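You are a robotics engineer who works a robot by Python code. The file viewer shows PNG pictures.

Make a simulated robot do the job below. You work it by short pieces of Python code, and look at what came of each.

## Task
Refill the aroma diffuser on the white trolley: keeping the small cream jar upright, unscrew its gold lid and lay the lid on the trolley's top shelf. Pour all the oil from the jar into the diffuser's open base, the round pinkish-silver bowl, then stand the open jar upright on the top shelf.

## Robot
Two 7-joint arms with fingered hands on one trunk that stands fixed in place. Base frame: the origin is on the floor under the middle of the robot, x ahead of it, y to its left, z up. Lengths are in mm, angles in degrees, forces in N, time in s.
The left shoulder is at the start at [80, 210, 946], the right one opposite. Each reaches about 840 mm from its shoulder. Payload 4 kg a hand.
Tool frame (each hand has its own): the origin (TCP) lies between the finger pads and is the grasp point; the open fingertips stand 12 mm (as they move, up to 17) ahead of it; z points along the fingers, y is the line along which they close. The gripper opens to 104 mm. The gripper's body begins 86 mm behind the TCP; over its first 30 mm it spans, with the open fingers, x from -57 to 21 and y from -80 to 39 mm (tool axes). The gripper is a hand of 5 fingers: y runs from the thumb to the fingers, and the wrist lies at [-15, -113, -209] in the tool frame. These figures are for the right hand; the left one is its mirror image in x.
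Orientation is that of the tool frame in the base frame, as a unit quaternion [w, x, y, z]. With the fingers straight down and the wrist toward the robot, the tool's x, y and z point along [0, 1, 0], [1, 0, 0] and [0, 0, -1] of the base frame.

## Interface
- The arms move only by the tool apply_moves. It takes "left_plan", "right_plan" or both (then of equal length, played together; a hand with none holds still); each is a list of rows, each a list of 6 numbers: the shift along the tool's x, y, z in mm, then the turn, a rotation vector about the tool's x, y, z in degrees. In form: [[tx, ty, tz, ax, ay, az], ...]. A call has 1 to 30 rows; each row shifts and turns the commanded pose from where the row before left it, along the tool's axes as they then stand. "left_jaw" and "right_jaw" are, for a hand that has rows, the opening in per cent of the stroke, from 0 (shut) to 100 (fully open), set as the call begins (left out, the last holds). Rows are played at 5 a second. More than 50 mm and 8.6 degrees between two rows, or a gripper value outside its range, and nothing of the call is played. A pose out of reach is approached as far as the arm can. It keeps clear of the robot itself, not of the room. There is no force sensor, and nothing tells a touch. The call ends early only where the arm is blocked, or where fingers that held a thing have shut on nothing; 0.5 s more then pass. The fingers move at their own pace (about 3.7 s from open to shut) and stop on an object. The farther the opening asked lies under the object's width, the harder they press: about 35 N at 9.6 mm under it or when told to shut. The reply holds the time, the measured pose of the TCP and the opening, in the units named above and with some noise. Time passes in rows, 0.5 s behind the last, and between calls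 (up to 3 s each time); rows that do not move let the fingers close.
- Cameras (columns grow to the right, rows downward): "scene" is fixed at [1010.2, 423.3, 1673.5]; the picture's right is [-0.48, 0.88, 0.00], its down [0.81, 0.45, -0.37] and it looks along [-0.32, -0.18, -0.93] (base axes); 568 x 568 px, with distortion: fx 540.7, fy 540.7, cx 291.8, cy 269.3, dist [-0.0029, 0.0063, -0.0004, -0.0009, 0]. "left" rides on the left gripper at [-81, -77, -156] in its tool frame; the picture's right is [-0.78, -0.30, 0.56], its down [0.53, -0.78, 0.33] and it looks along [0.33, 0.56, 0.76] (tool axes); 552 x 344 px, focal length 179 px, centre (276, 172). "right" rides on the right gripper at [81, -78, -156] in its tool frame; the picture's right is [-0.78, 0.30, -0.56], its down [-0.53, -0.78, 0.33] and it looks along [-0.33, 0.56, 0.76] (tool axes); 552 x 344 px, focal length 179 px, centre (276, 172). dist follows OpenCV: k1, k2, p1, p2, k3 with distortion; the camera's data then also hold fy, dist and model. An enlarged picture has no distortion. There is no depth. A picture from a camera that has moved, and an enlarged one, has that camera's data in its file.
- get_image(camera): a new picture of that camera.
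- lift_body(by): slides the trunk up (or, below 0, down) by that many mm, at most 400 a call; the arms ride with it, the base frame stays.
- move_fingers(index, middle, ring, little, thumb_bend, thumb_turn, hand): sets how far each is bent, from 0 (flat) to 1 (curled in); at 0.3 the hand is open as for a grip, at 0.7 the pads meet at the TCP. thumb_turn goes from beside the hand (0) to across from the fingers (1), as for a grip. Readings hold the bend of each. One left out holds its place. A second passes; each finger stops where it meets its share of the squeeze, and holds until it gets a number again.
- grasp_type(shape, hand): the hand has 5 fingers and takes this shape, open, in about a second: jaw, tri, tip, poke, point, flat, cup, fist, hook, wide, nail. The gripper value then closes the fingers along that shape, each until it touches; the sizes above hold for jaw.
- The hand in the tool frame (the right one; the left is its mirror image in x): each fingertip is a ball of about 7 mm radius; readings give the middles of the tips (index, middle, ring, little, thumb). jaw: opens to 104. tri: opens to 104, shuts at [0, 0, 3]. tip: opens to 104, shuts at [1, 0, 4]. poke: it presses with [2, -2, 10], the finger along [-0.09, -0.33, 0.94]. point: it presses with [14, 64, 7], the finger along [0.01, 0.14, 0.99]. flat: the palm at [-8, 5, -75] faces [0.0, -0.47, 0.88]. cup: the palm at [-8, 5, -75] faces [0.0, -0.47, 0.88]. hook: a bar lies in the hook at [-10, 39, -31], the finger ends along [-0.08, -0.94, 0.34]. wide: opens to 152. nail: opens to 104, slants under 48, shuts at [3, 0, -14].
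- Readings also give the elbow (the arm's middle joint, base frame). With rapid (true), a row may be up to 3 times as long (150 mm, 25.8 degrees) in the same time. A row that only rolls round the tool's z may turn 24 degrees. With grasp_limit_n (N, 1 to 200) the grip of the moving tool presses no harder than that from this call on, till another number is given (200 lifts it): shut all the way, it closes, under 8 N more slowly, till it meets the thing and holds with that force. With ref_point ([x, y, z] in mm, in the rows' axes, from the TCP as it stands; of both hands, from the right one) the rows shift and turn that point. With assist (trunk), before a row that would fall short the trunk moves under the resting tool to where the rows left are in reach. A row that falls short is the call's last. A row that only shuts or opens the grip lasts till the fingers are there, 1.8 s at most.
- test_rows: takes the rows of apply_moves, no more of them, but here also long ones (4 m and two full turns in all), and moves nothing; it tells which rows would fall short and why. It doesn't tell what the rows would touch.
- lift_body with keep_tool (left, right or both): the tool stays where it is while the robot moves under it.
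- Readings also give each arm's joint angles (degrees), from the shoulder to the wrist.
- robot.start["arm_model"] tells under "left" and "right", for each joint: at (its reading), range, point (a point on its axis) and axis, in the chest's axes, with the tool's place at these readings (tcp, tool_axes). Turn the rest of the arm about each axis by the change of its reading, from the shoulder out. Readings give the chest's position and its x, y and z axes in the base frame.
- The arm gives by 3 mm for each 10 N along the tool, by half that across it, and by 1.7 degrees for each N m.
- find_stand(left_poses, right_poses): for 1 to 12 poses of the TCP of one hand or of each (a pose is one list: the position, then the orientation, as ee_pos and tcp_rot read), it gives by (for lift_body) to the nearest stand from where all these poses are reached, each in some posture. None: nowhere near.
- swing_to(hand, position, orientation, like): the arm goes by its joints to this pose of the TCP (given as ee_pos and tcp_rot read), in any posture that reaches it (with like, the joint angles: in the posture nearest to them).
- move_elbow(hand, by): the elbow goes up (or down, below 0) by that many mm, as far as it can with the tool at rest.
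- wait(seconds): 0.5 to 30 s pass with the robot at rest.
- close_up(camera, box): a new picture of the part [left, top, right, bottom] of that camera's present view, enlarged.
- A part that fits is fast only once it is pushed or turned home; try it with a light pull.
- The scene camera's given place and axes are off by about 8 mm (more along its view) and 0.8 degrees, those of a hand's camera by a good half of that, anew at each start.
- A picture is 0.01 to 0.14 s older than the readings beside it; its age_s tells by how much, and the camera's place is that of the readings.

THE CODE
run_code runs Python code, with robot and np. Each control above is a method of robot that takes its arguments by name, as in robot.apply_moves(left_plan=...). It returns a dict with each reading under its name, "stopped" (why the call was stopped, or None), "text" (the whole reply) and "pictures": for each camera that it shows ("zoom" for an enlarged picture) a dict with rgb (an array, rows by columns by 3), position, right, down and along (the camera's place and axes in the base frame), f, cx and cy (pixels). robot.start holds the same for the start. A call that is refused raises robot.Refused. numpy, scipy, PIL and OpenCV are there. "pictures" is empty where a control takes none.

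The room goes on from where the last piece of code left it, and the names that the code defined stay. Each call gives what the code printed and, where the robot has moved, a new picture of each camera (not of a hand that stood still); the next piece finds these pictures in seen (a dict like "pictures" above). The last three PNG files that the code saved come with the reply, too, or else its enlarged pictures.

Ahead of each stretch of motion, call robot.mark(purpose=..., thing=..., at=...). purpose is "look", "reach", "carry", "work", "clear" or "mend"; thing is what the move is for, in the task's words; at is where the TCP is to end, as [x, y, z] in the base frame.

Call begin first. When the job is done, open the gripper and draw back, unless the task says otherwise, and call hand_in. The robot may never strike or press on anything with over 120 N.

Request:
begin()

```text
The code runs in /workdir/runs/start0.
t: 0.0
left_ee_pos: [325.2, 393.7, 989.8]
left_tcp_rot: [-0.001, 0.707, 0.707, 0.0]
left_opening: 103.5
left_shape: jaw
left_bend: [0.3, 0.3, 0.3, 0.3, 0.3, 0.97]
left_fingertips: [[-5.9, 57.9, 3.1], [10.9, 59.2, 4.0], [28.2, 59.6, 0.0], [43.5, 57.0, -19.0], [-0.3, -59.9, 1.7]]
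left_joint angles: [87.6, 93.9, -26.8, 101.7, 97.4, -115.2, 18.0]
left_elbow: [84.7, 508.7, 949.7]
right_ee_pos: [425.5, 32.5, 959.3]
right_tcp_rot: [0.0, 0.707, 0.708, -0.002]
right_opening: 103.4
right_shape: jaw
right_bend: [0.3, 0.3, 0.3, 0.3, 0.3, 0.97]
right_fingertips: [[6.0, 57.9, 3.4], [-11.7, 59.3, 3.7], [-28.0, 59.1, 0.0], [-43.4, 56.8, -19.2], [-0.2, -59.1, 2.0]]
right_joint angles: [-68.3, 85.0, 28.1, 91.0, -71.6, -115.3, -7.5]
right_elbow: [181.3, 72.1, 903.2]
trunk travel left (down, up): [-321.0, 519.0]
chest position: [2.0, 3.1, 946.6]
chest axes: [[1.0, 0.0004, -0.0016], [-0.0004, 1.0, -0.002], [0.0016, 0.002, 1.0]]
at 0 s; pictures: scene, right, left
```

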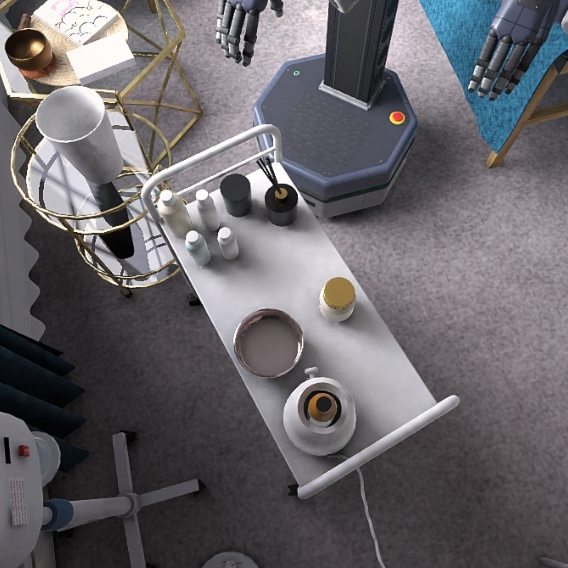

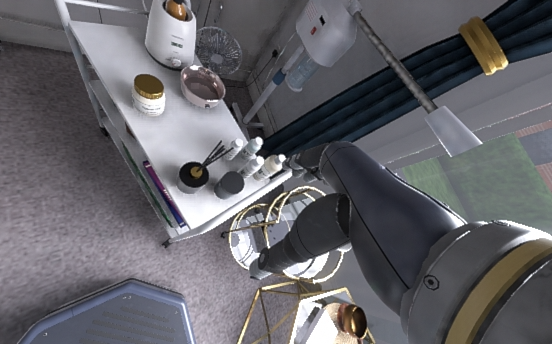

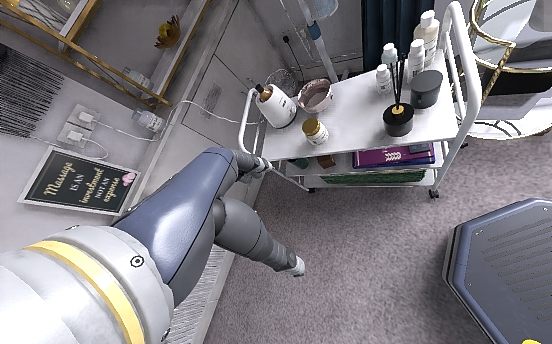

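```python
import json, pprint
st=robot.start
for k,v in st.items():
    if k not in('pictures','text'): print(k, v)
for c,p in st['pictures'].items():
    print(c,{k:(v if k!='rgb' else v.shape) for k,v in p.items()})
from PIL import Image
Z={}
def zoom(cam,box,name):
    r=robot.close_up(camera=cam,box=box)
    p=r['pictures']['zoom']; Z[name]=p
    Image.fromarray(p['rgb']).save(name+'.png')
    print(name,{k:(v if k!='rgb' else v.shape) for k,v in p.items()})
    return p
zoom('scene',[215,255,385,425],'s1')
zoom('right',[115,45,245,135],'r1')
zoom('left',[275,65,365,155],'l1')
```

```text
stopped None
t 0.0
left_ee_pos [325.2, 393.7, 989.8]
left_tcp_rot [-0.001, 0.707, 0.707, 0.0]
left_opening 103.5
left_shape jaw
left_bend [0.3, 0.3, 0.3, 0.3, 0.3, 0.97]
left_fingertips [[-5.9, 57.9, 3.1], [10.9, 59.2, 4.0], [28.2, 59.6, 0.0], [43.5, 57.0, -19.0], [-0.3, -59.9, 1.7]]
left_joint angles [87.6, 93.9, -26.8, 101.7, 97.4, -115.2, 18.0]
left_elbow [84.7, 508.7, 949.7]
right_ee_pos [425.5, 32.5, 959.3]
right_tcp_rot [0.0, 0.707, 0.708, -0.002]
right_opening 103.4
right_shape jaw
right_bend [0.3, 0.3, 0.3, 0.3, 0.3, 0.97]
right_fingertips [[6.0, 57.9, 3.4], [-11.7, 59.3, 3.7], [-28.0, 59.1, 0.0], [-43.4, 56.8, -19.2], [-0.2, -59.1, 2.0]]
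right_joint angles [-68.3, 85.0, 28.1, 91.0, -71.6, -115.3, -7.5]
right_elbow [181.3, 72.1, 903.2]
trunk travel left (down, up) [-321.0, 519.0]
chest position [2.0, 3.1, 946.6]
chest axes [[1.0, 0.0004, -0.0016], [-0.0004, 1.0, -0.002], [0.0016, 0.002, 1.0]]
arm_model {'left': {'at': [87.61, 93.93, -26.81, 101.66, 97.43, -115.23, 17.96], 'range': [[-107.0, 107.0], [-66.0, 124.0], [-147.0, 147.0], [2.0, 147.0], [-164.0, 164.0], [-115.0, 115.0], [-172.0, 172.0]], 'point': [[78.3, 207.9, 70.7], [78.4, 208.1, 0.7], [82.2, 297.8, 7.0], [82.0, 508.7, 4.0], [120.5, 462.5, 81.4], [208.0, 405.1, 256.5], [250.3, 405.3, 200.7]], 'axis': [[-0.0016, -0.002, 1.0], [0.9991, -0.0418, 0.0016], [-0.0416, -0.9966, -0.0706], [0.8938, -0.0055, -0.4484], [-0.4289, 0.2815, -0.8584], [-0.2454, -0.9508, -0.1892], [-0.6036, -0.0028, 0.7973]], 'slides': [False, False, False, False, False, False, False], 'tcp': [322.0, 390.8, 47.5], 'tool_axes': [[-0.0004, 1.0, 0.0032], [1.0, 0.0004, 0.0022], [0.0022, 0.0032, -1.0]]}, 'right': {'at': [-68.3, 84.97, 28.06, 91.05, -71.61, -115.26, -7.52], 'range': [[-107.0, 107.0], [-66.0, 124.0], [-147.0, 147.0], [2.0, 147.0], [-164.0, 164.0], [-115.0, 115.0], [-172.0, 172.0]], 'point': [[78.3, -212.1, 69.8], [78.4, -211.9, -0.2], [111.6, -128.6, -7.9], [179.7, 67.9, -43.4], [216.1, 37.8, 42.6], [309.4, 13.2, 222.3], [351.7, 13.4, 166.5]], 'axis': [[0.0016, 0.002, -1.0], [0.9291, -0.3698, 0.0008], [0.3685, 0.9257, -0.0852], [0.8054, -0.3637, -0.4681], [0.4575, -0.1208, 0.881], [-0.1036, -0.9912, -0.0821], [0.6034, 0.003, -0.7974]], 'slides': [False, False, False, False, False, False, False], 'tcp': [423.3, 28.9, 13.4], 'tool_axes': [[-0.0007, 1.0, 0.0032], [1.0, 0.0007, 0.0021], [0.002, 0.0032, -1.0]]}}
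scene {'position': array([1010.2,  423.3, 1673.5]), 'right': array([-0.482 ,  0.8761,  0.    ]), 'down': array([ 0.8144,  0.4481, -0.3687]), 'along': array([-0.323 , -0.1777, -0.9295]), 'f': 540.7, 'cx': 291.8, 'cy': 269.3, 'fy': 540.7, 'dist': array([-0.0029,  0.0063, -0.0004, -0.0009,  0.    ]), 'model': 'radial', 'age_s': 0.023, 'rgb': (568, 568, 3)}
right {'position': array([ 349. ,  113.3, 1113.7]), 'right': array([ 0.2993, -0.7749,  0.5568]), 'down': array([-0.7767, -0.5368, -0.3294]), 'along': array([ 0.5541, -0.3339, -0.7625]), 'f': 178.7, 'cx': 276.0, 'cy': 172.0, 'age_s': 0.045, 'rgb': (344, 552, 3)}
left {'position': array([ 246.7,  314.2, 1145.2]), 'right': array([-0.2968, -0.777 , -0.5551]), 'down': array([-0.7778,  0.534 , -0.3316]), 'along': array([ 0.5541,  0.3334, -0.7628]), 'f': 178.7, 'cx': 276.0, 'cy': 172.0, 'age_s': 0.024, 'rgb': (344, 552, 3)}
s1 {'position': array([1010.2,  423.3, 1673.5]), 'right': array([-0.482 ,  0.8761,  0.    ]), 'down': array([ 0.8144,  0.4481, -0.3687]), 'along': array([-0.323 , -0.1777, -0.9295]), 'f': 1805.2, 'cx': 256.3, 'cy': 47.8, 'age_s': 0.023, 'rgb': (568, 568, 3)}
r1 {'position': array([ 349. ,  113.3, 1113.7]), 'right': array([ 0.2993, -0.7749,  0.5568]), 'down': array([-0.7767, -0.5368, -0.3294]), 'along': array([ 0.5541, -0.3339, -0.7625]), 'f': 683.0, 'cx': 642.9, 'cy': 485.4, 'age_s': 0.045, 'rgb': (344, 552, 3)}
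l1 {'position': array([ 246.7,  314.2, 1145.2]), 'right': array([-0.2968, -0.777 , -0.5551]), 'down': array([-0.7778,  0.534 , -0.3316]), 'along': array([ 0.5541,  0.3334, -0.7628]), 'f': 683.0, 'cx': 107.8, 'cy': 409.0, 'age_s': 0.024, 'rgb': (344, 552, 3)}
at 0 s; pictures: s1.png, r1.png, l1.png
```

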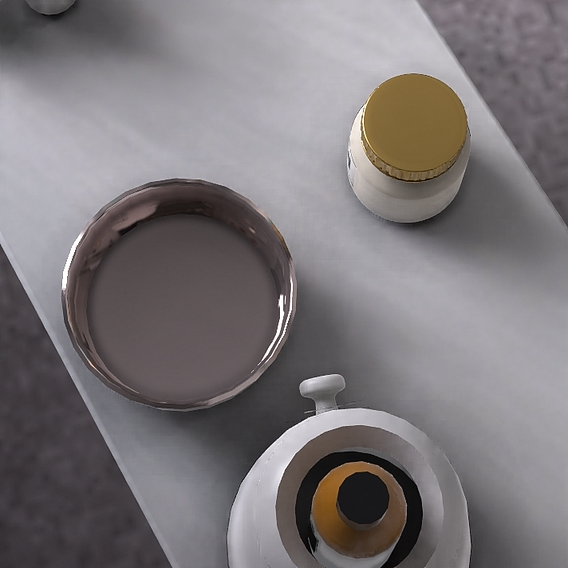

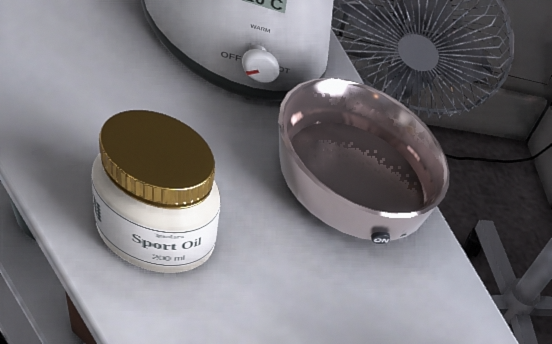

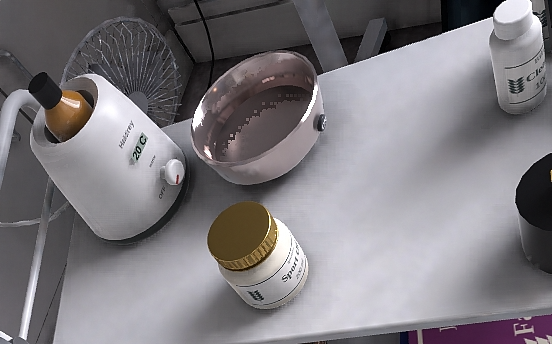

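```python
zoom('scene',[290,250,385,345],'s2')
zoom('right',[103,66,195,124],'r2')
zoom('left',[270,103,362,161],'l2')
```

```text
s2 {'position': array([1010.2,  423.3, 1673.5]), 'right': array([-0.482 ,  0.8761,  0.    ]), 'down': array([ 0.8144,  0.4481, -0.3687]), 'along': array([-0.323 , -0.1777, -0.9295]), 'f': 3230.3, 'cx': 10.5, 'cy': 115.4, 'age_s': 0.023, 'rgb': (568, 568, 3)}
r2 {'position': array([ 349. ,  113.3, 1113.7]), 'right': array([ 0.2993, -0.7749,  0.5568]), 'down': array([-0.7767, -0.5368, -0.3294]), 'along': array([ 0.5541, -0.3339, -0.7625]), 'f': 1059.9, 'cx': 1029.2, 'cy': 628.7, 'age_s': 0.045, 'rgb': (344, 552, 3)}
l2 {'position': array([ 246.7,  314.2, 1145.2]), 'right': array([-0.2968, -0.777 , -0.5551]), 'down': array([-0.7778,  0.534 , -0.3316]), 'along': array([ 0.5541,  0.3334, -0.7628]), 'f': 1059.9, 'cx': 38.8, 'cy': 409.2, 'age_s': 0.024, 'rgb': (344, 552, 3)}
at 0 s; pictures: s2.png, r2.png, l2.png
```

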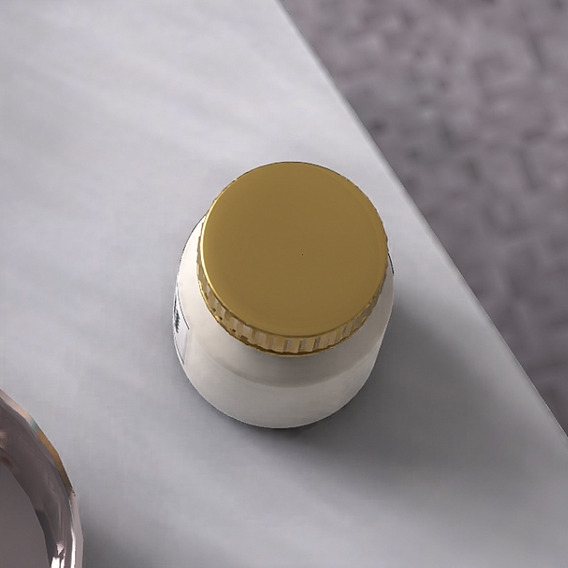

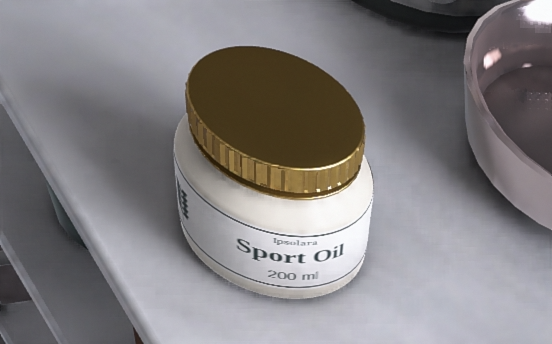

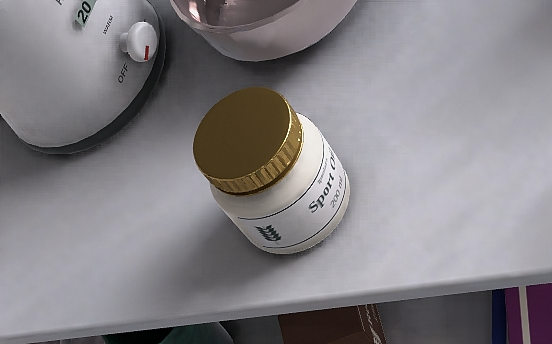

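```python
def ray(p,u,v):
    d=np.array(p['along'])+np.array(p['right'])*(u-p['cx'])/p['f']+np.array(p['down'])*(v-p['cy'])/p['f']
    return np.array(p['position'],float),d/np.linalg.norm(d)
def proj(p,X):
    X=np.asarray(X,float)-p['position']
    z=X@p['along']
    return np.stack([p['cx']+p['f']*(X@p['right'])/z,p['cy']+p['f']*(X@p['down'])/z],-1)
def tri(obs):
    A=np.zeros((3,3));b=np.zeros(3);rs=[]
    for p,u,v in obs:
        o,d=ray(p,u,v);M=np.eye(3)-np.outer(d,d);A+=M;b+=M@o;rs.append((o,M))
    X=np.linalg.solve(A,b)
    return X.round(1),[round(float(np.linalg.norm(M@(X-o))),1) for o,M in rs]
def onz(p,u,v,z):
    o,d=ray(p,u,v);return o+d*(z-o[2])/d[2]
print('lid',tri([(Z['s2'],294,249),(Z['r2'],275,106),(Z['l2'],243,133)]))
print('lid rl',tri([(Z['r2'],275,106),(Z['l2'],243,133)]))
print('lid sl',tri([(Z['s2'],294,249),(Z['l2'],243,133)]))
print('lid sr',tri([(Z['s2'],294,249),(Z['r2'],275,106)]))
print('bowl',tri([(Z['s1'],179,295),(Z['r1'],364,146),(Z['l1'],255,108)]))
print('knob',tri([(Z['s1'],321,382),(Z['r1'],260,67),(Z['l1'],174,172)]))
print('ON',tri([(Z['r1'],381,240),(Z['l1'],323,122)]))
zoom('scene',[130,110,330,310],'s3')
zoom('right',[150,115,320,240],'r3')
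zoom('left',[350,0,500,160],'l3')
```

```text
lid (array([664.4, 334.3, 676.7]), [4.5, 9.5, 6.5])
lid rl (array([693.3, 342.3, 642.7]), [1.7, 1.7])
lid sl (array([661.6, 338.7, 681. ]), [1.9, 1.9])
lid sr (array([663.7, 330.8, 677.1]), [6.6, 6.6])
bowl (array([812. , 261.3, 644.8]), [2.2, 6.6, 5.8])
knob (array([817.1, 357.3, 639.6]), [3.2, 10.2, 9.4])
ON (array([813.4, 214.8, 565.2]), [4.0, 4.0])
s3 {'position': array([1010.2,  423.3, 1673.5]), 'right': array([-0.482 ,  0.8761,  0.    ]), 'down': array([ 0.8144,  0.4481, -0.3687]), 'along': array([-0.323 , -0.1777, -0.9295]), 'f': 1535.7, 'cx': 459.2, 'cy': 452.3, 'age_s': 0.023, 'rgb': (568, 568, 3)}
r3 {'position': array([ 349. ,  113.3, 1113.7]), 'right': array([ 0.2993, -0.7749,  0.5568]), 'down': array([-0.7767, -0.5368, -0.3294]), 'along': array([ 0.5541, -0.3339, -0.7625]), 'f': 491.8, 'cx': 388.8, 'cy': 156.9, 'age_s': 0.045, 'rgb': (344, 552, 3)}
l3 {'position': array([ 246.7,  314.2, 1145.2]), 'right': array([-0.2968, -0.777 , -0.5551]), 'down': array([-0.7778,  0.534 , -0.3316]), 'along': array([ 0.5541,  0.3334, -0.7628]), 'f': 384.2, 'cx': -41.4, 'cy': 369.8, 'age_s': 0.024, 'rgb': (344, 552, 3)}
at 0 s; pictures: s3.png, r3.png, l3.png
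```

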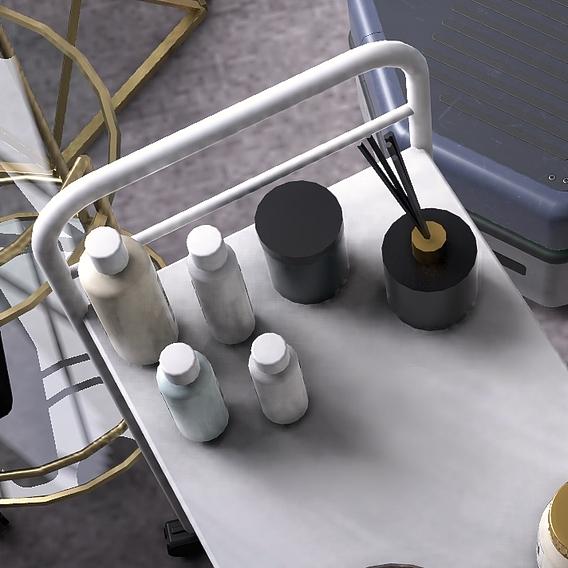

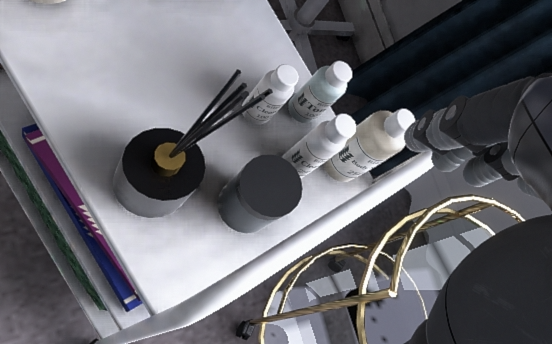

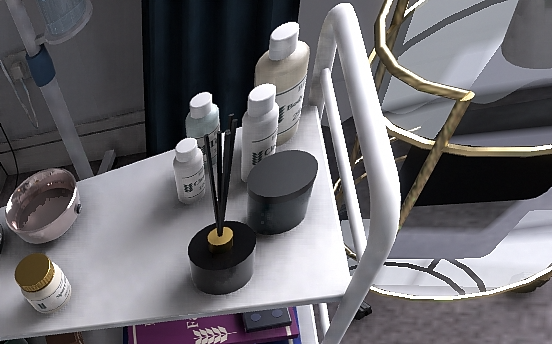

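```python
from scipy.spatial.transform import Rotation as Rot
from PIL import ImageDraw
def q2R(q): return Rot.from_quat([q[1],q[2],q[3],q[0]]).as_matrix()
def R2q(R):
    q=Rot.from_matrix(R).as_quat(); return [q[3],q[0],q[1],q[2]]
def tips(r,h):
    return np.array(r[h+'_ee_pos'])+np.array(r[h+'_fingertips'])@q2R(r[h+'_tcp_rot']).T
def draw(p,pts,name,scale=1,lines=()):
    im=Image.fromarray(p['rgb']); im=im.resize((im.width*scale,im.height*scale),Image.LANCZOS); d=ImageDraw.Draw(im)
    for X in pts:
        u,v=(proj(p,X)+0.5)*scale-0.5; d.ellipse([u-2,v-2,u+2,v+2],fill=(255,0,0))
    for L in lines:
        uv=(proj(p,L)+0.5)*scale-0.5; d.line([tuple(a) for a in uv],fill=(0,255,0),width=1)
    im.save(name+'.png')
zoom('scene',[200,0,295,95],'s4'); draw(Z['s4'],tips(st,'right'),'s4')
zoom('scene',[455,20,550,115],'s5'); draw(Z['s5'],tips(st,'left'),'s5')
zoom('scene',[240,30,430,220],'s6')
```

```text
s4 {'position': array([1010.2,  423.3, 1673.5]), 'right': array([-0.482 ,  0.8761,  0.    ]), 'down': array([ 0.8144,  0.4481, -0.3687]), 'along': array([-0.323 , -0.1777, -0.9295]), 'f': 3233.2, 'cx': 548.1, 'cy': 1609.6, 'age_s': 0.023, 'rgb': (568, 568, 3)}
s5 {'position': array([1010.2,  423.3, 1673.5]), 'right': array([-0.482 ,  0.8761,  0.    ]), 'down': array([ 0.8144,  0.4481, -0.3687]), 'along': array([-0.323 , -0.1777, -0.9295]), 'f': 3224.5, 'cx': -974.2, 'cy': 1487.7, 'age_s': 0.023, 'rgb': (568, 568, 3)}
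s6 {'position': array([1010.2,  423.3, 1673.5]), 'right': array([-0.482 ,  0.8761,  0.    ]), 'down': array([ 0.8144,  0.4481, -0.3687]), 'along': array([-0.323 , -0.1777, -0.9295]), 'f': 1614.4, 'cx': 154.7, 'cy': 714.8, 'age_s': 0.023, 'rgb': (568, 568, 3)}
at 0 s; pictures: s4.png, s5.png, s6.png
```

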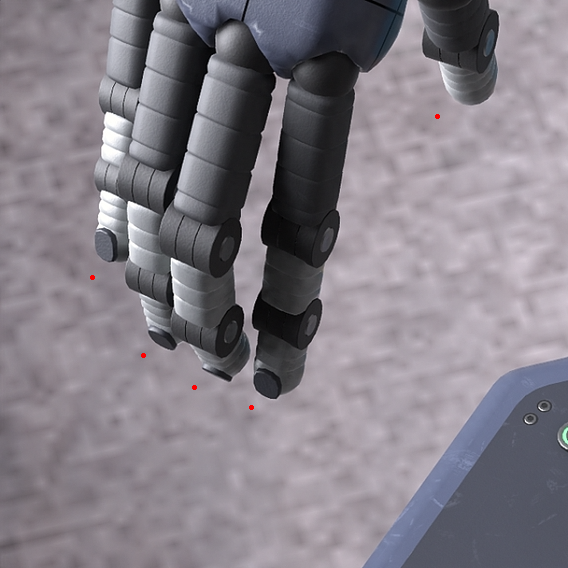

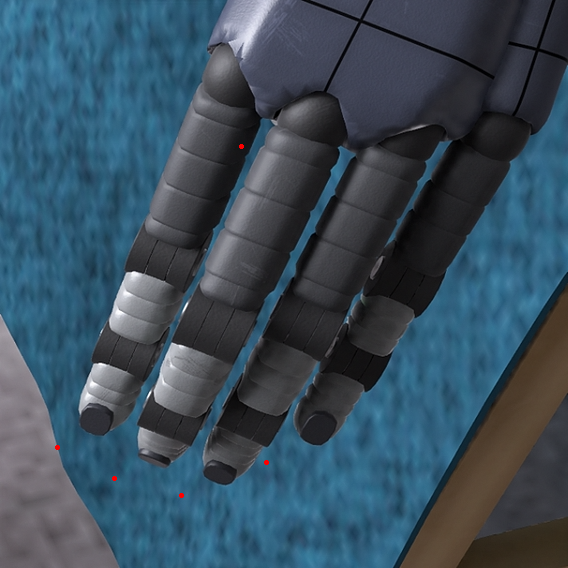

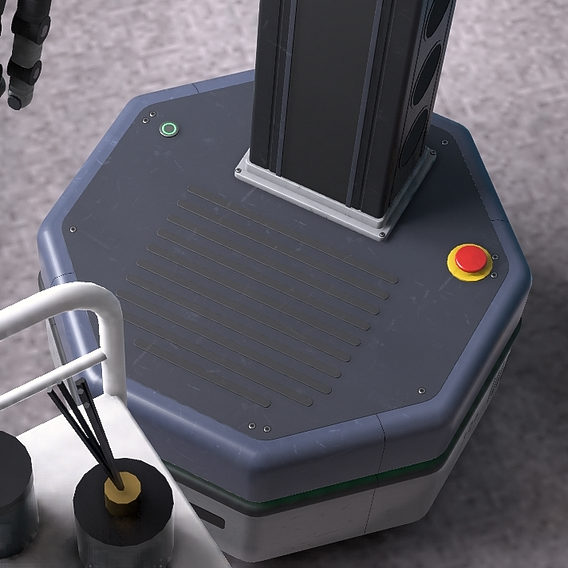

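```python
zoom('right',[185,140,415,284],'r4'); draw(Z['r4'],tips(st,'right'),'r4',2)
zoom('left',[160,140,390,284],'l4'); draw(Z['l4'],tips(st,'left'),'l4',2)
zoom('scene',[260,330,480,550],'s7')
```

```text
r4 {'position': array([ 349. ,  113.3, 1113.7]), 'right': array([ 0.2993, -0.7749,  0.5568]), 'down': array([-0.7767, -0.5368, -0.3294]), 'along': array([ 0.5541, -0.3339, -0.7625]), 'f': 426.9, 'cx': 218.7, 'cy': 76.4, 'age_s': 0.045, 'rgb': (344, 552, 3)}
l4 {'position': array([ 246.7,  314.2, 1145.2]), 'right': array([-0.2968, -0.777 , -0.5551]), 'down': array([-0.7778,  0.534 , -0.3316]), 'along': array([ 0.5541,  0.3334, -0.7628]), 'f': 426.9, 'cx': 278.4, 'cy': 76.4, 'age_s': 0.024, 'rgb': (344, 552, 3)}
s7 {'position': array([1010.2,  423.3, 1673.5]), 'right': array([-0.482 ,  0.8761,  0.    ]), 'down': array([ 0.8144,  0.4481, -0.3687]), 'along': array([-0.323 , -0.1777, -0.9295]), 'f': 1393.3, 'cx': 81.8, 'cy': -156.5, 'age_s': 0.023, 'rgb': (568, 568, 3)}
at 0 s; pictures: r4.png, l4.png, s7.png
```

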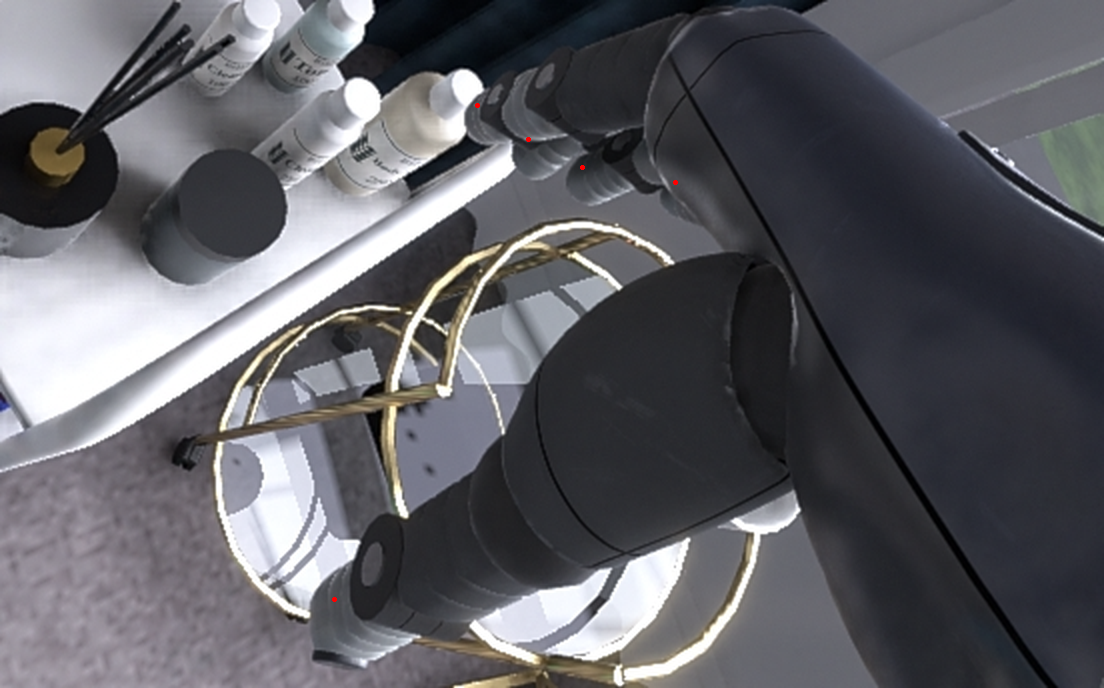

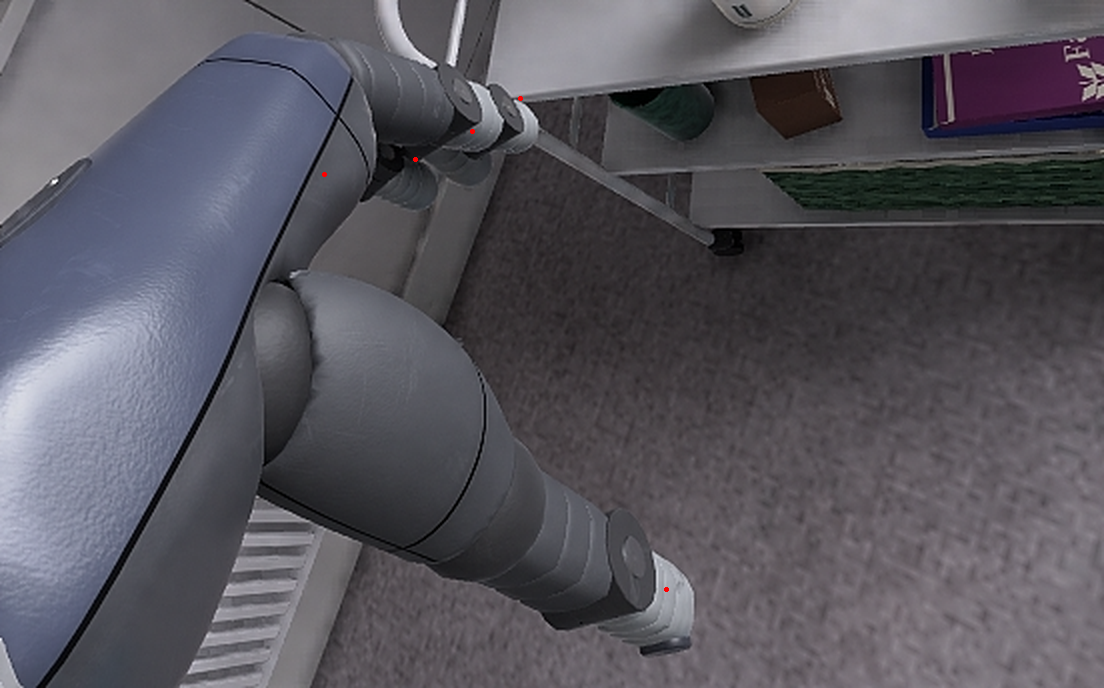

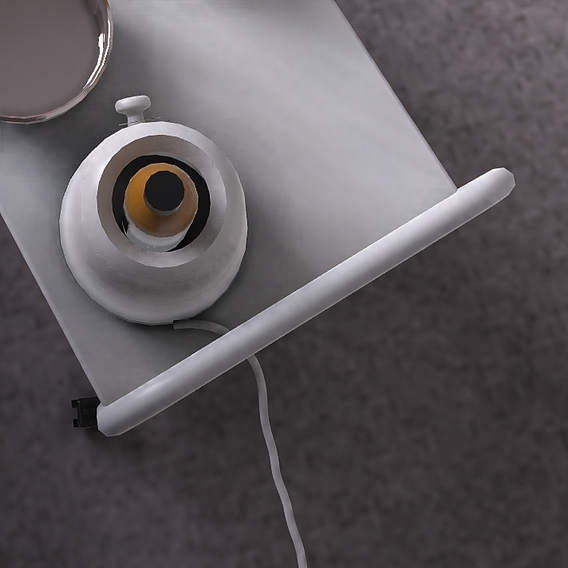

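```python
from scipy.optimize import least_squares
def camof(name): return {'s':'scene','r':'right','l':'left'}[name[0]]
CAL={'scene':np.zeros(6),'right':np.zeros(6),'left':np.zeros(6)}
def corr(p,c):
    A=np.stack([p['right'],p['down'],p['along']],1)
    A2=A@Rot.from_rotvec(np.radians(c[3:])).as_matrix()
    q=dict(p); q['position']=p['position']+A@c[:3]; q['right'],q['down'],q['along']=A2.T
    return q
def C(name): return corr(Z[name],CAL[camof(name)])
tr,tl=tips(st,'right'),tips(st,'left')
known=[('s4',tr[0],275,376,6),('s4',tr[1],223,357,6),('s4',tr[2],164,327,6),('s4',tr[3],114,242,6),('s4',tr[4],470,84,6),
('s5',tl[0],102,410,6),('s5',tl[1],160,443,6),('s5',tl[2],226,458,6),('s5',tl[3],319,421,6),
('r4',tr[0],243.5,61.5,2.5),('r4',tr[1],267.5,80,2.5),('r4',tr[2],294,92,2.5),('r4',tr[4],170,312,4),
('l4',tl[0],258.5,65,2.5),('l4',tl[1],233,81.5,2.5),('l4',tl[2],206,94,2.5),('l4',tl[4],331.5,310,4)]
feat={'lid':[('s2',294,249),('r2',275,106),('l2',243,133)],
'bowl':[('s1',179,294),('r1',364,144),('l1',254,106)],
'knob':[('s1',321,380),('r1',260,67),('l1',175,173)],
'big':[('s3',103,242),('r3',405,118),('l3',287,29)],
'tall':[('s3',204,239),('r3',346,124),('l3',263,91)],
'green':[('s3',177,359),('r3',341,71),('l3',202,99)],
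'small':[('s3',268,348),('r3',288,74),('l3',186,145)],
'candle':[('s3',299,219),('r3',273,185),('l3',283,175)],
'collar':[('s3',429,236),('r3',170,156),('l3',220,236)],
'warmcap':[('s1',363,499),('l1',39,82)],
'ON':[('r1',381,240),('l1',323,122)],
}
def bundle():
    names=list(feat)
    X0=[tri([(C(n),u,v) for n,u,v in feat[k]])[0] for k in names]
    cams=['scene','right','left']
    def res(x):
        cal={c:x[6*i:6*i+6] for i,c in enumerate(cams)}
        P={n:corr(Z[n],cal[camof(n)]) for n in used}
        r=[cal['scene']/np.array([6,6,10,.5,.5,.5]),cal['right']/np.array([3,3,5,.3,.3,.3]),cal['left']/np.array([3,3,5,.3,.3,.3])]
        for n,X,u,v,s in known: r.append((proj(P[n],X)-[u,v])/s)
        for i,k in enumerate(names):
            X=x[18+3*i:21+3*i]
            for n,u,v in feat[k]: r.append((proj(P[n],X)-[u,v])/1.5)
        return np.concatenate(r)
    used=set([k[0] for k in known]+[o[0] for f in feat.values() for o in f])
    s=least_squares(res,np.concatenate([CAL[c] for c in cams]+X0),loss='soft_l1')
    cov=np.linalg.inv(s.jac.T@s.jac); sd=np.sqrt(np.diag(cov))
    for i,c in enumerate(cams): CAL[c]=s.x[6*i:6*i+6]; print(c,CAL[c].round(2))
    out={}
    for i,k in enumerate(names): out[k]=s.x[18+3*i:21+3*i]; print(k,out[k].round(1),sd[18+3*i:21+3*i].round(1))
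    print('rms',np.sqrt(np.mean(s.fun**2)),np.abs(s.fun).max())
    return out
F=bundle()
```

```text
scene [ 2.04  2.78  9.39 -0.17 -0.64 -0.01]
right [-1.94 -4.56 -1.08  0.08  0.01  0.2 ]
left [-0.83 -7.59 -5.79  0.19  0.6   0.12]
lid [670.9 329.9 678.2] [1.6 1.1 2.7]
bowl [818.7 256.8 650.4] [2.1 1.5 3.4]
knob [821.5 351.2 642.2] [2.1 1.4 3.6]
big [678.2 -48.4 741.4] [1.7 1.8 2.6]
tall [637.6   4.9 727. ] [1.6 1.6 2.6]
green [715.3  27.  699.6] [1.8 1.7 2.9]
small [674.9  74.8 690.8] [1.7 1.6 2.9]
candle [566.   30.8 668. ] [1.7 1.8 3.2]
collar [536.  124.7 675.9] [1.6 1.5 3. ]
warmcap [887.7 405.5 783.3] [2.  1.5 3.5]
ON [773.7 209.5 615.3] [5.9 1.7 6.9]
rms 0.6967290764055989 3.0625793260680516
at 0 s; pictures: none, as the robot has not moved
```

```python
def circ(c,r,z,n=60):
    a=np.linspace(0,2*np.pi,n); return np.stack([c[0]+r*np.cos(a),c[1]+r*np.sin(a),np.full(n,z)],1)
p=C('s2')
for uv in [(201,249),(388,250),(294,162),(294,337)]:
    X=onz(p,*uv,678.2); print(X.round(1),np.linalg.norm(X-F['lid']).round(1))
p=C('s1')
for uv in [(62,295),(298,292),(179,179),(179,411)]:
    X=onz(p,*uv,650.4); print(X.round(1),np.linalg.norm(X-F['bowl']).round(1))
J=F['lid']
L=[circ(J,30.5,678.2),circ(J,30.5,664),circ(J,35,652),circ(J,35,604)]
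for n in['s2','r2','l2']: draw(C(n),[J],n+'o',2,L)
print('corner',tri([(C('s3'),424,149),(C('r3'),152,316),(C('l3'),342,297)]))
```

```text
[685.4 303.8 678.2] 29.8
[656.6 356.7 678.2] 30.4
[644.3 316.4 678.2] 29.9
[697.3 343.7 678.2] 29.8
[851.9 198.4 650.4] 67.2
[785.  315.9 650.4] 68.0
[759.3 222.4 650.4] 68.6
[876.8 290.1 650.4] 67.0
corner (array([426.9,  57.1, 590.2]), [1.2, 1.2, 2.1])
at 0 s; pictures: s2o.png, r2o.png, l2o.png
```

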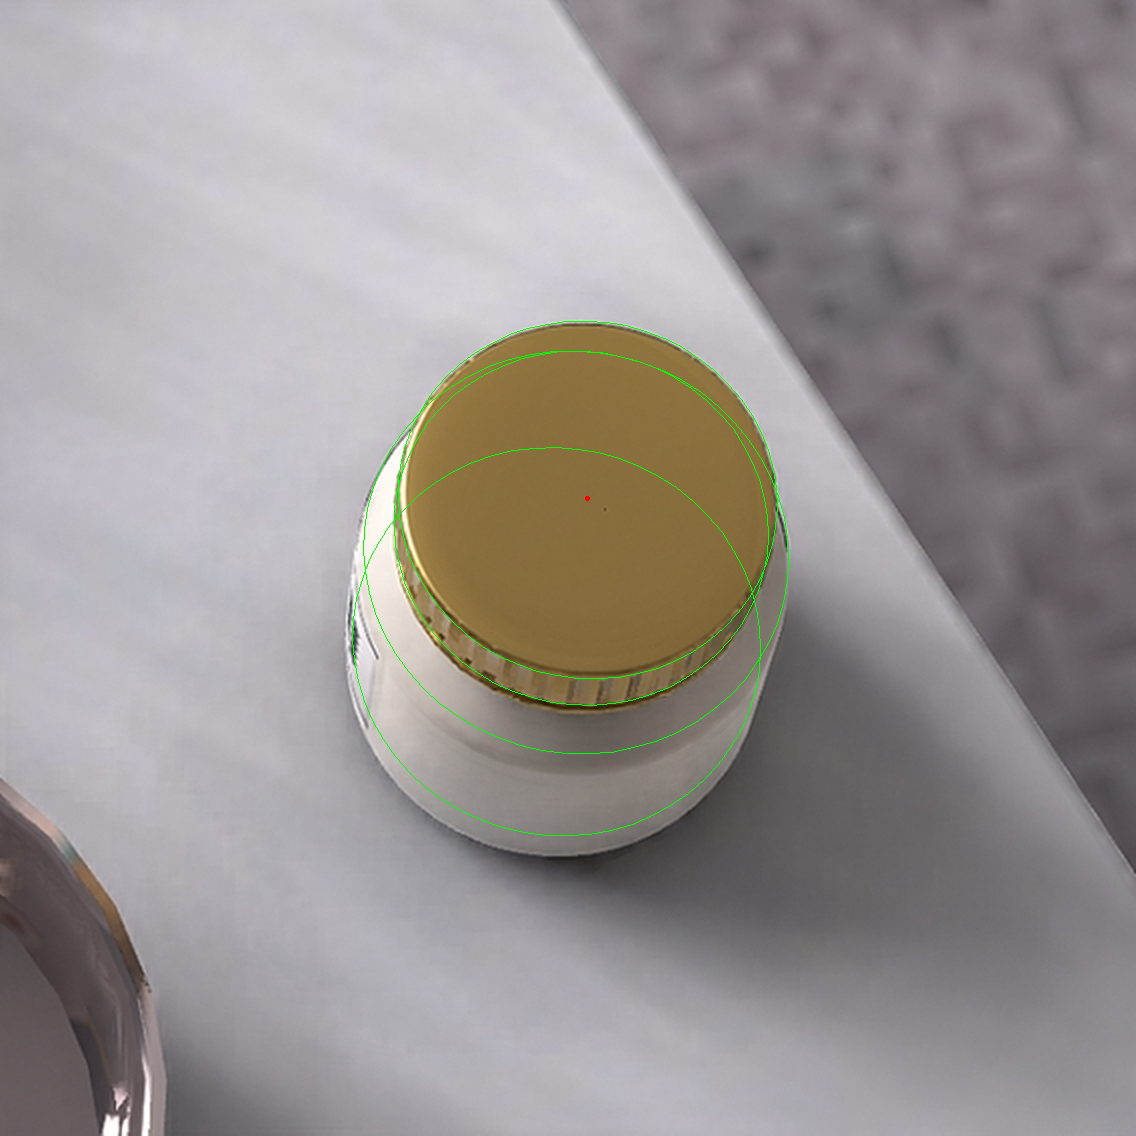

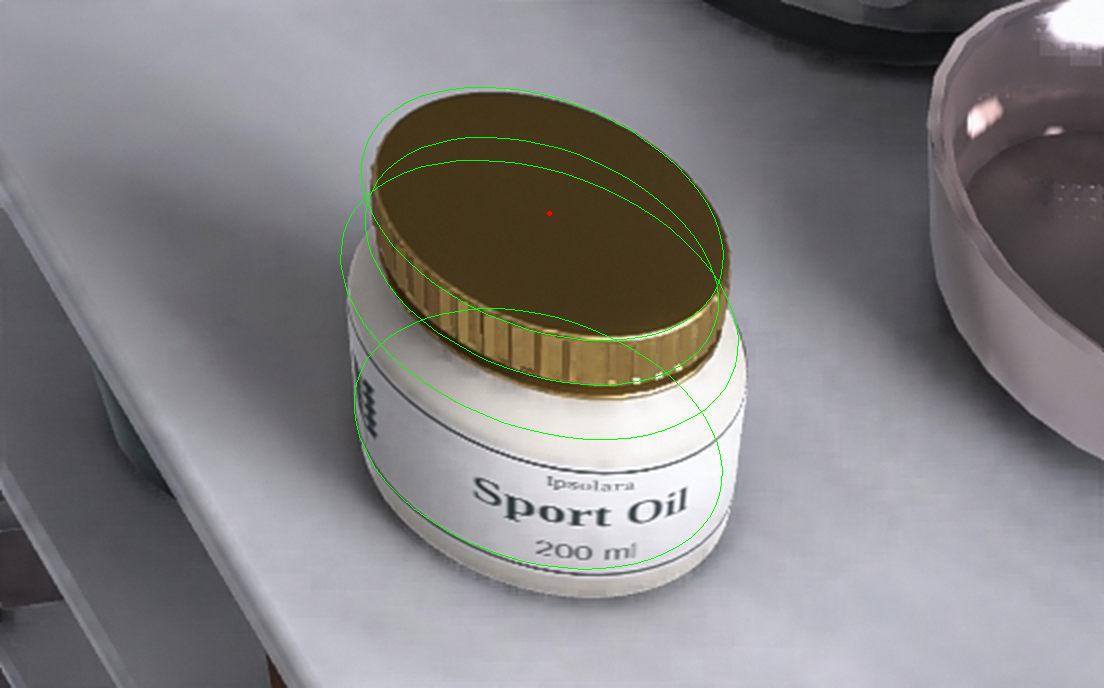

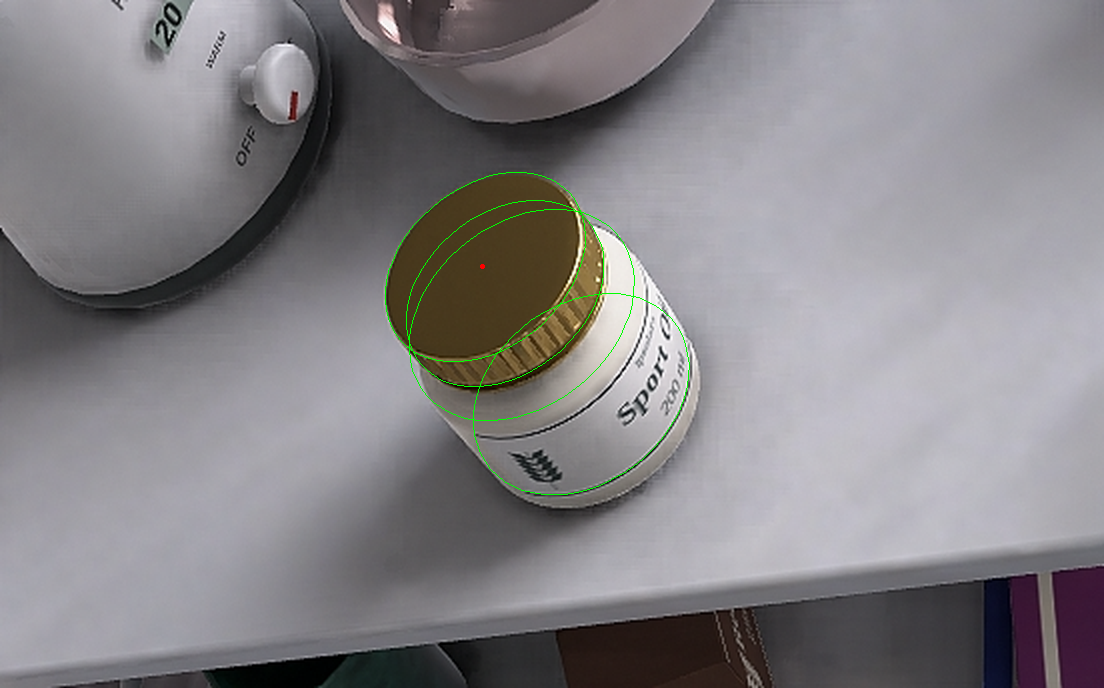

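```python
import cv2
Z['s0']=st['pictures']['scene'];Z['r0']=st['pictures']['right'];Z['l0']=st['pictures']['left']
def topmap(p,z,name,xr=(250,1100),yr=(-250,700),s=1,lines=()):
    xs=np.arange(xr[1],xr[0],-1/s); ys=np.arange(yr[1],yr[0],-1/s)
    X=np.stack(list(np.meshgrid(xs,ys,indexing='ij'))+[np.full((len(xs),len(ys)),z)],-1)
    uv=proj(p,X).astype(np.float32)
    im=Image.fromarray(cv2.remap(p['rgb'],uv[...,0],uv[...,1],cv2.INTER_CUBIC)); d=ImageDraw.Draw(im)
    for x in range(int(np.ceil(xr[0]/100))*100,xr[1],100):
        d.line([0,(xr[1]-x)*s,im.width,(xr[1]-x)*s],fill=(255,255,0)); d.text((2,(xr[1]-x)*s),'x%d'%x,fill=(255,0,0))
    for y in range(int(np.ceil(yr[0]/100))*100,yr[1],100):
        d.line([(yr[1]-y)*s,0,(yr[1]-y)*s,im.height],fill=(255,255,0)); d.text(((yr[1]-y)*s,2),'y%d'%y,fill=(255,0,0))
    for L in lines: d.line([((yr[1]-a[1])*s,(xr[1]-a[0])*s) for a in L],fill=(0,255,0))
    im.save(name+'.png')
topmap(C('s0'),591,'map')
zoom('left',[215,55,345,185],'l5')
zoom('right',[40,0,240,125],'r5')
```

```text
l5 {'position': array([ 246.7,  314.2, 1145.2]), 'right': array([-0.2968, -0.777 , -0.5551]), 'down': array([-0.7778,  0.534 , -0.3316]), 'along': array([ 0.5541,  0.3334, -0.7628]), 'f': 472.9, 'cx': 265.4, 'cy': 309.6, 'age_s': 0.024, 'rgb': (344, 552, 3)}
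r5 {'position': array([ 349. ,  113.3, 1113.7]), 'right': array([ 0.2993, -0.7749,  0.5568]), 'down': array([-0.7767, -0.5368, -0.3294]), 'along': array([ 0.5541, -0.3339, -0.7625]), 'f': 491.8, 'cx': 650.3, 'cy': 473.3, 'age_s': 0.045, 'rgb': (344, 552, 3)}
at 0 s; pictures: map.png, l5.png, r5.png
```

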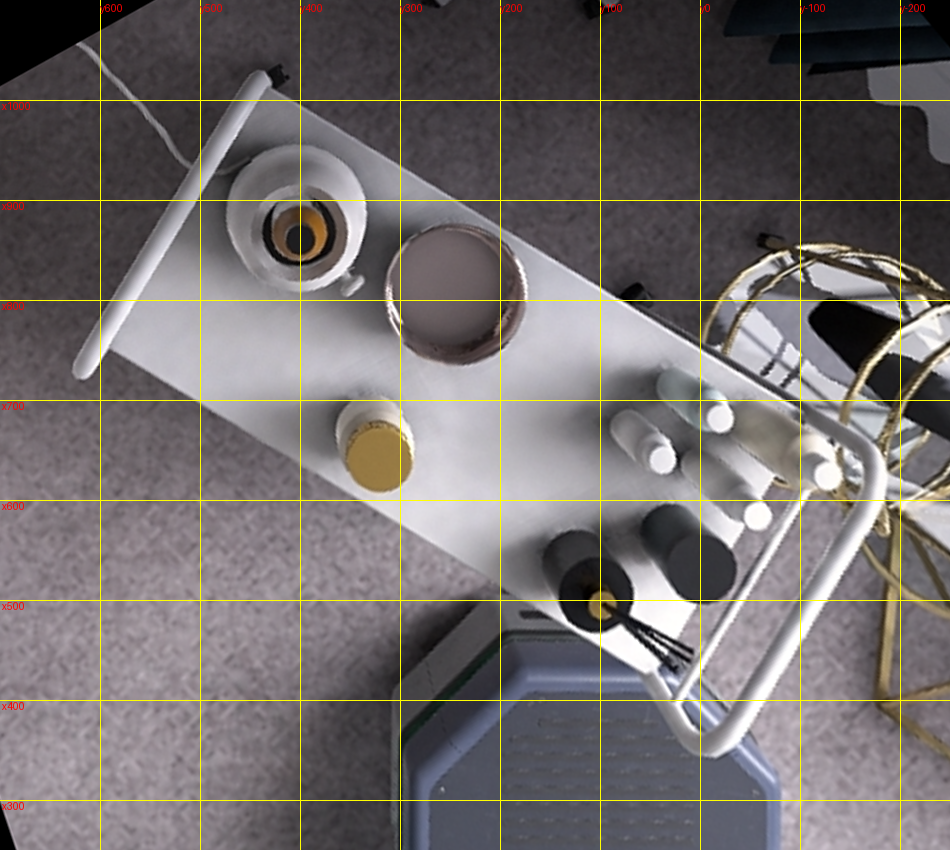

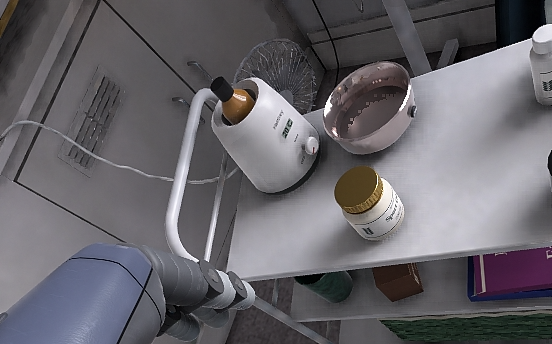

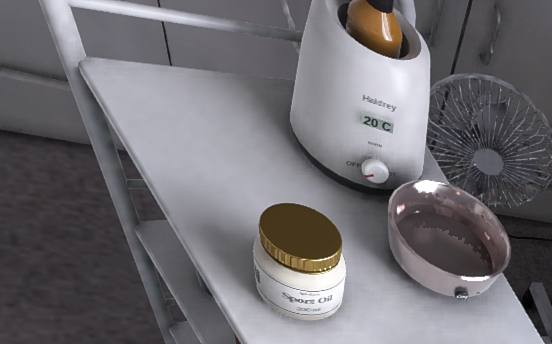

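```python
zoom('scene',[225,120,320,215],'s8')
zoom('right',[165,128,257,186],'r8')
zoom('left',[352,52,444,116],'l8')
```

```text
s8 {'position': array([1010.2,  423.3, 1673.5]), 'right': array([-0.482 ,  0.8761,  0.    ]), 'down': array([ 0.8144,  0.4481, -0.3687]), 'along': array([-0.323 , -0.1777, -0.9295]), 'f': 3233.2, 'cx': 399.0, 'cy': 892.5, 'age_s': 0.023, 'rgb': (568, 568, 3)}
r8 {'position': array([ 349. ,  113.3, 1113.7]), 'right': array([ 0.2993, -0.7749,  0.5568]), 'down': array([-0.7767, -0.5368, -0.3294]), 'along': array([ 0.5541, -0.3339, -0.7625]), 'f': 1059.9, 'cx': 661.5, 'cy': 261.0, 'age_s': 0.045, 'rgb': (344, 552, 3)}
l8 {'position': array([ 246.7,  314.2, 1145.2]), 'right': array([-0.2968, -0.777 , -0.5551]), 'down': array([-0.7778,  0.534 , -0.3316]), 'along': array([ 0.5541,  0.3334, -0.7628]), 'f': 960.5, 'cx': -379.8, 'cy': 645.0, 'age_s': 0.024, 'rgb': (344, 552, 3)}
at 0 s; pictures: s8.png, r8.png, l8.png
```

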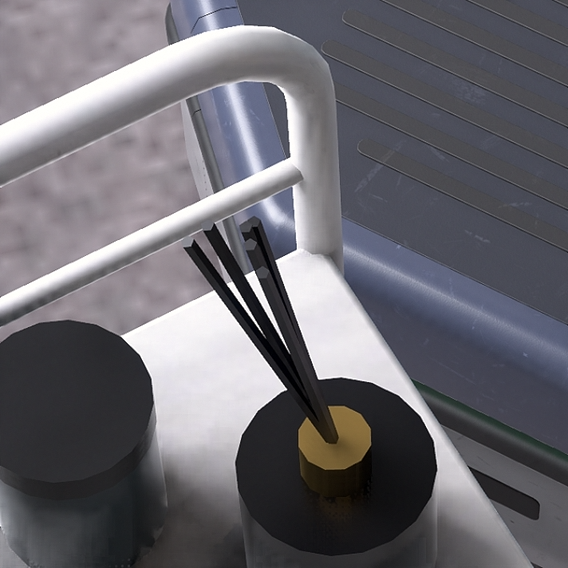

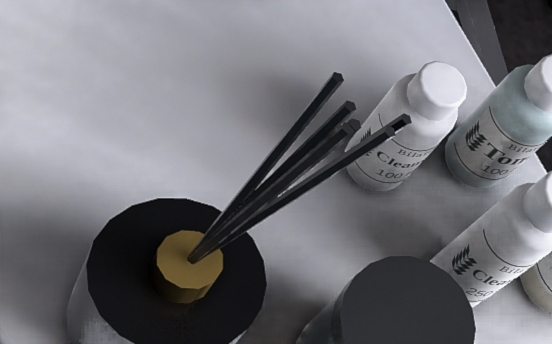

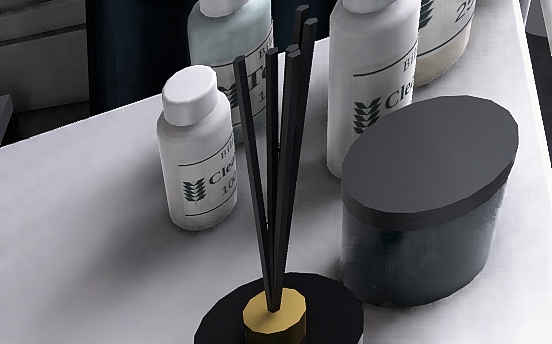

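```python
for s,r,l in [((263,273),(337,76),(239,59)),((190,243),(405,118),(303,8)),((208,227),(398,124),(311,20)),((250,244),(350,105),(271,49)),((254,222),(355,123),(296,54))]:
    print(tri([(C('s8'),*s),(C('r8'),*r),(C('l8'),*l)]))
print('rail joint',tri([(C('s8'),297,170),(C('l3'),357,254)]))
print('handle near corner',tri([(C('s8'),290,62),(C('l3'),388,215)]))
print('far corner shelf',tri([(C('s7'),458,190),(C('r5'),80,60),(C('l5'),222,280)]))
print('far handle corner',tri([(C('s7'),500,183),(C('l5'),172,240)]))
AM=st['arm_model']
def rotm(a,t):
    K=np.array([[0,-a[2],a[1]],[a[2],0,-a[0]],[-a[1],a[0],0]]);return np.eye(3)+np.sin(t)*K+(1-np.cos(t))*K@K
MD={h:dict(at=np.array(AM[h]['at']),P=np.array(AM[h]['point']),A=np.array(AM[h]['axis'])/np.linalg.norm(AM[h]['axis'],axis=1)[:,None],rng=np.array(AM[h]['range']),tcp=np.array(AM[h]['tcp']),R=np.array(AM[h]['tool_axes']).T) for h in AM}
CH=np.array(st['chest position']); CR=np.array(st['chest axes']).T
def fk(h,q,cz=946.6,full=False):
    m=MD[h];R=CR.copy();t=np.array([CH[0],CH[1],cz]);Ps=[];As=[]
    for i in range(7):
        Ps.append(R@m['P'][i]+t);As.append(R@m['A'][i])
        Ri=rotm(m['A'][i],np.radians(q[i]-m['at'][i]))
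        t=t+R@(m['P'][i]-Ri@m['P'][i]);R=R@Ri
    if full: return R@m['tcp']+t,R@m['R'],np.array(Ps),np.array(As)
    return R@m['tcp']+t,R@m['R']
def ik(h,p,Rt,q0,cz=946.6,it=80,marg=3):
    q=np.array(q0,float);lo,hi=MD[h]['rng'].T;lo=lo+marg;hi=hi-marg
    q=np.clip(q,lo,hi)
    for k in range(it):
        x,R,Ps,As=fk(h,q,cz,True)
        e=np.r_[p-x,200*Rot.from_matrix(Rt@R.T).as_rotvec()]
        if np.linalg.norm(e)<0.2:break
        Jm=np.r_[np.cross(As,x-Ps).T,200*As.T]
        w=np.ones(7)
        for _ in range(3):
            Jw=Jm*w
            dq=w*np.degrees(Jw.T@np.linalg.solve(Jw@Jw.T+100*np.eye(6),e))
            bad=((q<=lo+1e-6)&(dq<0))|((q>=hi-1e-6)&(dq>0))
            if not bad.any():break
            w[bad]=0
        dq*=min(1,15/np.abs(dq).max()); q=np.clip(q+dq,lo,hi)
    return q,np.linalg.norm(e)
for h in AM:
    x,R,Ps,As=fk(h,st[h+'_joint angles'],full=True);print(h,x.round(1));print(Ps.round(0));print(np.linalg.norm(Ps[3]-Ps[1]),np.linalg.norm(Ps[5]-Ps[3]), (R.T@(Ps[5]-x)).round(1),(R.T@(Ps[6]-x)).round(1))
    for e in (2,15,30,45):
        q=np.array(st[h+'_joint angles']);q[3]=e;Ps=fk(h,q,full=True)[2];print(e,np.linalg.norm(Ps[5]-Ps[1]))
```

```text
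(array([560.9, 117.9, 809.2]), [0.6, 1.1, 1.3])
(array([562.2,  92.5, 809.1]), [0.5, 1.2, 1.1])
(array([555.7,  94.4, 810.4]), [1.1, 2.8, 2.1])
(array([554.2, 109.6, 809.8]), [0.6, 1.1, 1.5])
(array([547. , 105.9, 809.7]), [1.1, 2.7, 2.1])
rail joint (array([437.7,  52.2, 660. ]), [1.0, 1.0])
handle near corner (array([432.6,  47.1, 719.1]), [3.5, 3.5])
far corner shelf (array([754.2, 594.6, 591.9]), [1.2, 3.8, 4.7])
far handle corner (array([766.8, 594.2, 718.9]), [2.0, 2.0])
left [324.1 394.  992.7]
[[  80.  211. 1017.]
 [  80.  211.  947.]
 [  84.  301.  953.]
 [  84.  512.  949.]
 [ 122.  466. 1027.]
 [ 210.  409. 1202.]
 [ 252.  409. 1146.]]
300.64030395857935 300.6089099501195 [  15.  -113.5 -209.2] [  15.   -71.4 -153.3]
2 599.1271697068867
15 589.5628004239051
30 569.1213246559561
45 538.9420225568156
right [425.2  32.4 959.2]
[[  80. -209. 1017.]
 [  80. -209.  947.]
 [ 114. -125.  939.]
 [ 182.   71.  903.]
 [ 218.   41.  989.]
 [ 312.   17. 1168.]
 [ 354.   17. 1113.]]
300.6934058345628 300.6845849784385 [ -15.  -113.5 -209.2] [ -15.   -71.3 -153.3]
2 599.2557442386035
15 589.6893458563586
30 569.243497517902
45 539.0577267122187
at 0 s; pictures: none, as the robot has not moved
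```

```python
Rr=q2R(st['right_tcp_rot']);pr=np.array(st['right_ee_pos'])
Rl=q2R(st['left_tcp_rot']);pl=np.array(st['left_ee_pos'])
def ontoolx(p,u,v,x,R,t):
    o,d=ray(p,u,v);o=R.T@(o-t);d=R.T@d;return (o+d*(x-o[0])/d[0]).round(0)
for nm,s,r in [('PIP',(298,232),(280,46)),('DIP',(285,322),(253,54)),('thumbIP',(460,38),(207,290))]:
    X,e=tri([(C('s4'),*s),(C('r4'),*r)]);print(nm,(Rr.T@(X-pr)).round(0),e)
for nm,uv,x in [('iMCP',(325,68),12),('mMCP',(245,42),-9),('mPIP',(200,238),-10),('mDIP',(208,326),-11)]:
    print(nm,ontoolx(C('s4'),*uv,x,Rr,pr))
zoom('scene',[438,0,568,130],'s9')
zoom('scene',[200,0,400,200],'s10')
```

```text
PIP [ 10.  44. -37.] [1.5, 1.5]
DIP [  8.  53. -12.] [1.1, 1.1]
thumbIP [  3. -52. -21.] [0.4, 0.4]
iMCP [ 12.  30. -81.]
mMCP [ -9.  34. -84.]
mPIP [-10.  63. -43.]
mDIP [-11.  64. -12.]
s9 {'position': array([1010.2,  423.3, 1673.5]), 'right': array([-0.482 ,  0.8761,  0.    ]), 'down': array([ 0.8144,  0.4481, -0.3687]), 'along': array([-0.323 , -0.1777, -0.9295]), 'f': 2357.5, 'cx': -638.4, 'cy': 1174.9, 'age_s': 0.023, 'rgb': (568, 568, 3)}
s10 {'position': array([1010.2,  423.3, 1673.5]), 'right': array([-0.482 ,  0.8761,  0.    ]), 'down': array([ 0.8144,  0.4481, -0.3687]), 'along': array([-0.323 , -0.1777, -0.9295]), 'f': 1534.4, 'cx': 260.3, 'cy': 764.3, 'age_s': 0.023, 'rgb': (568, 568, 3)}
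at 0 s; pictures: s9.png, s10.png
```

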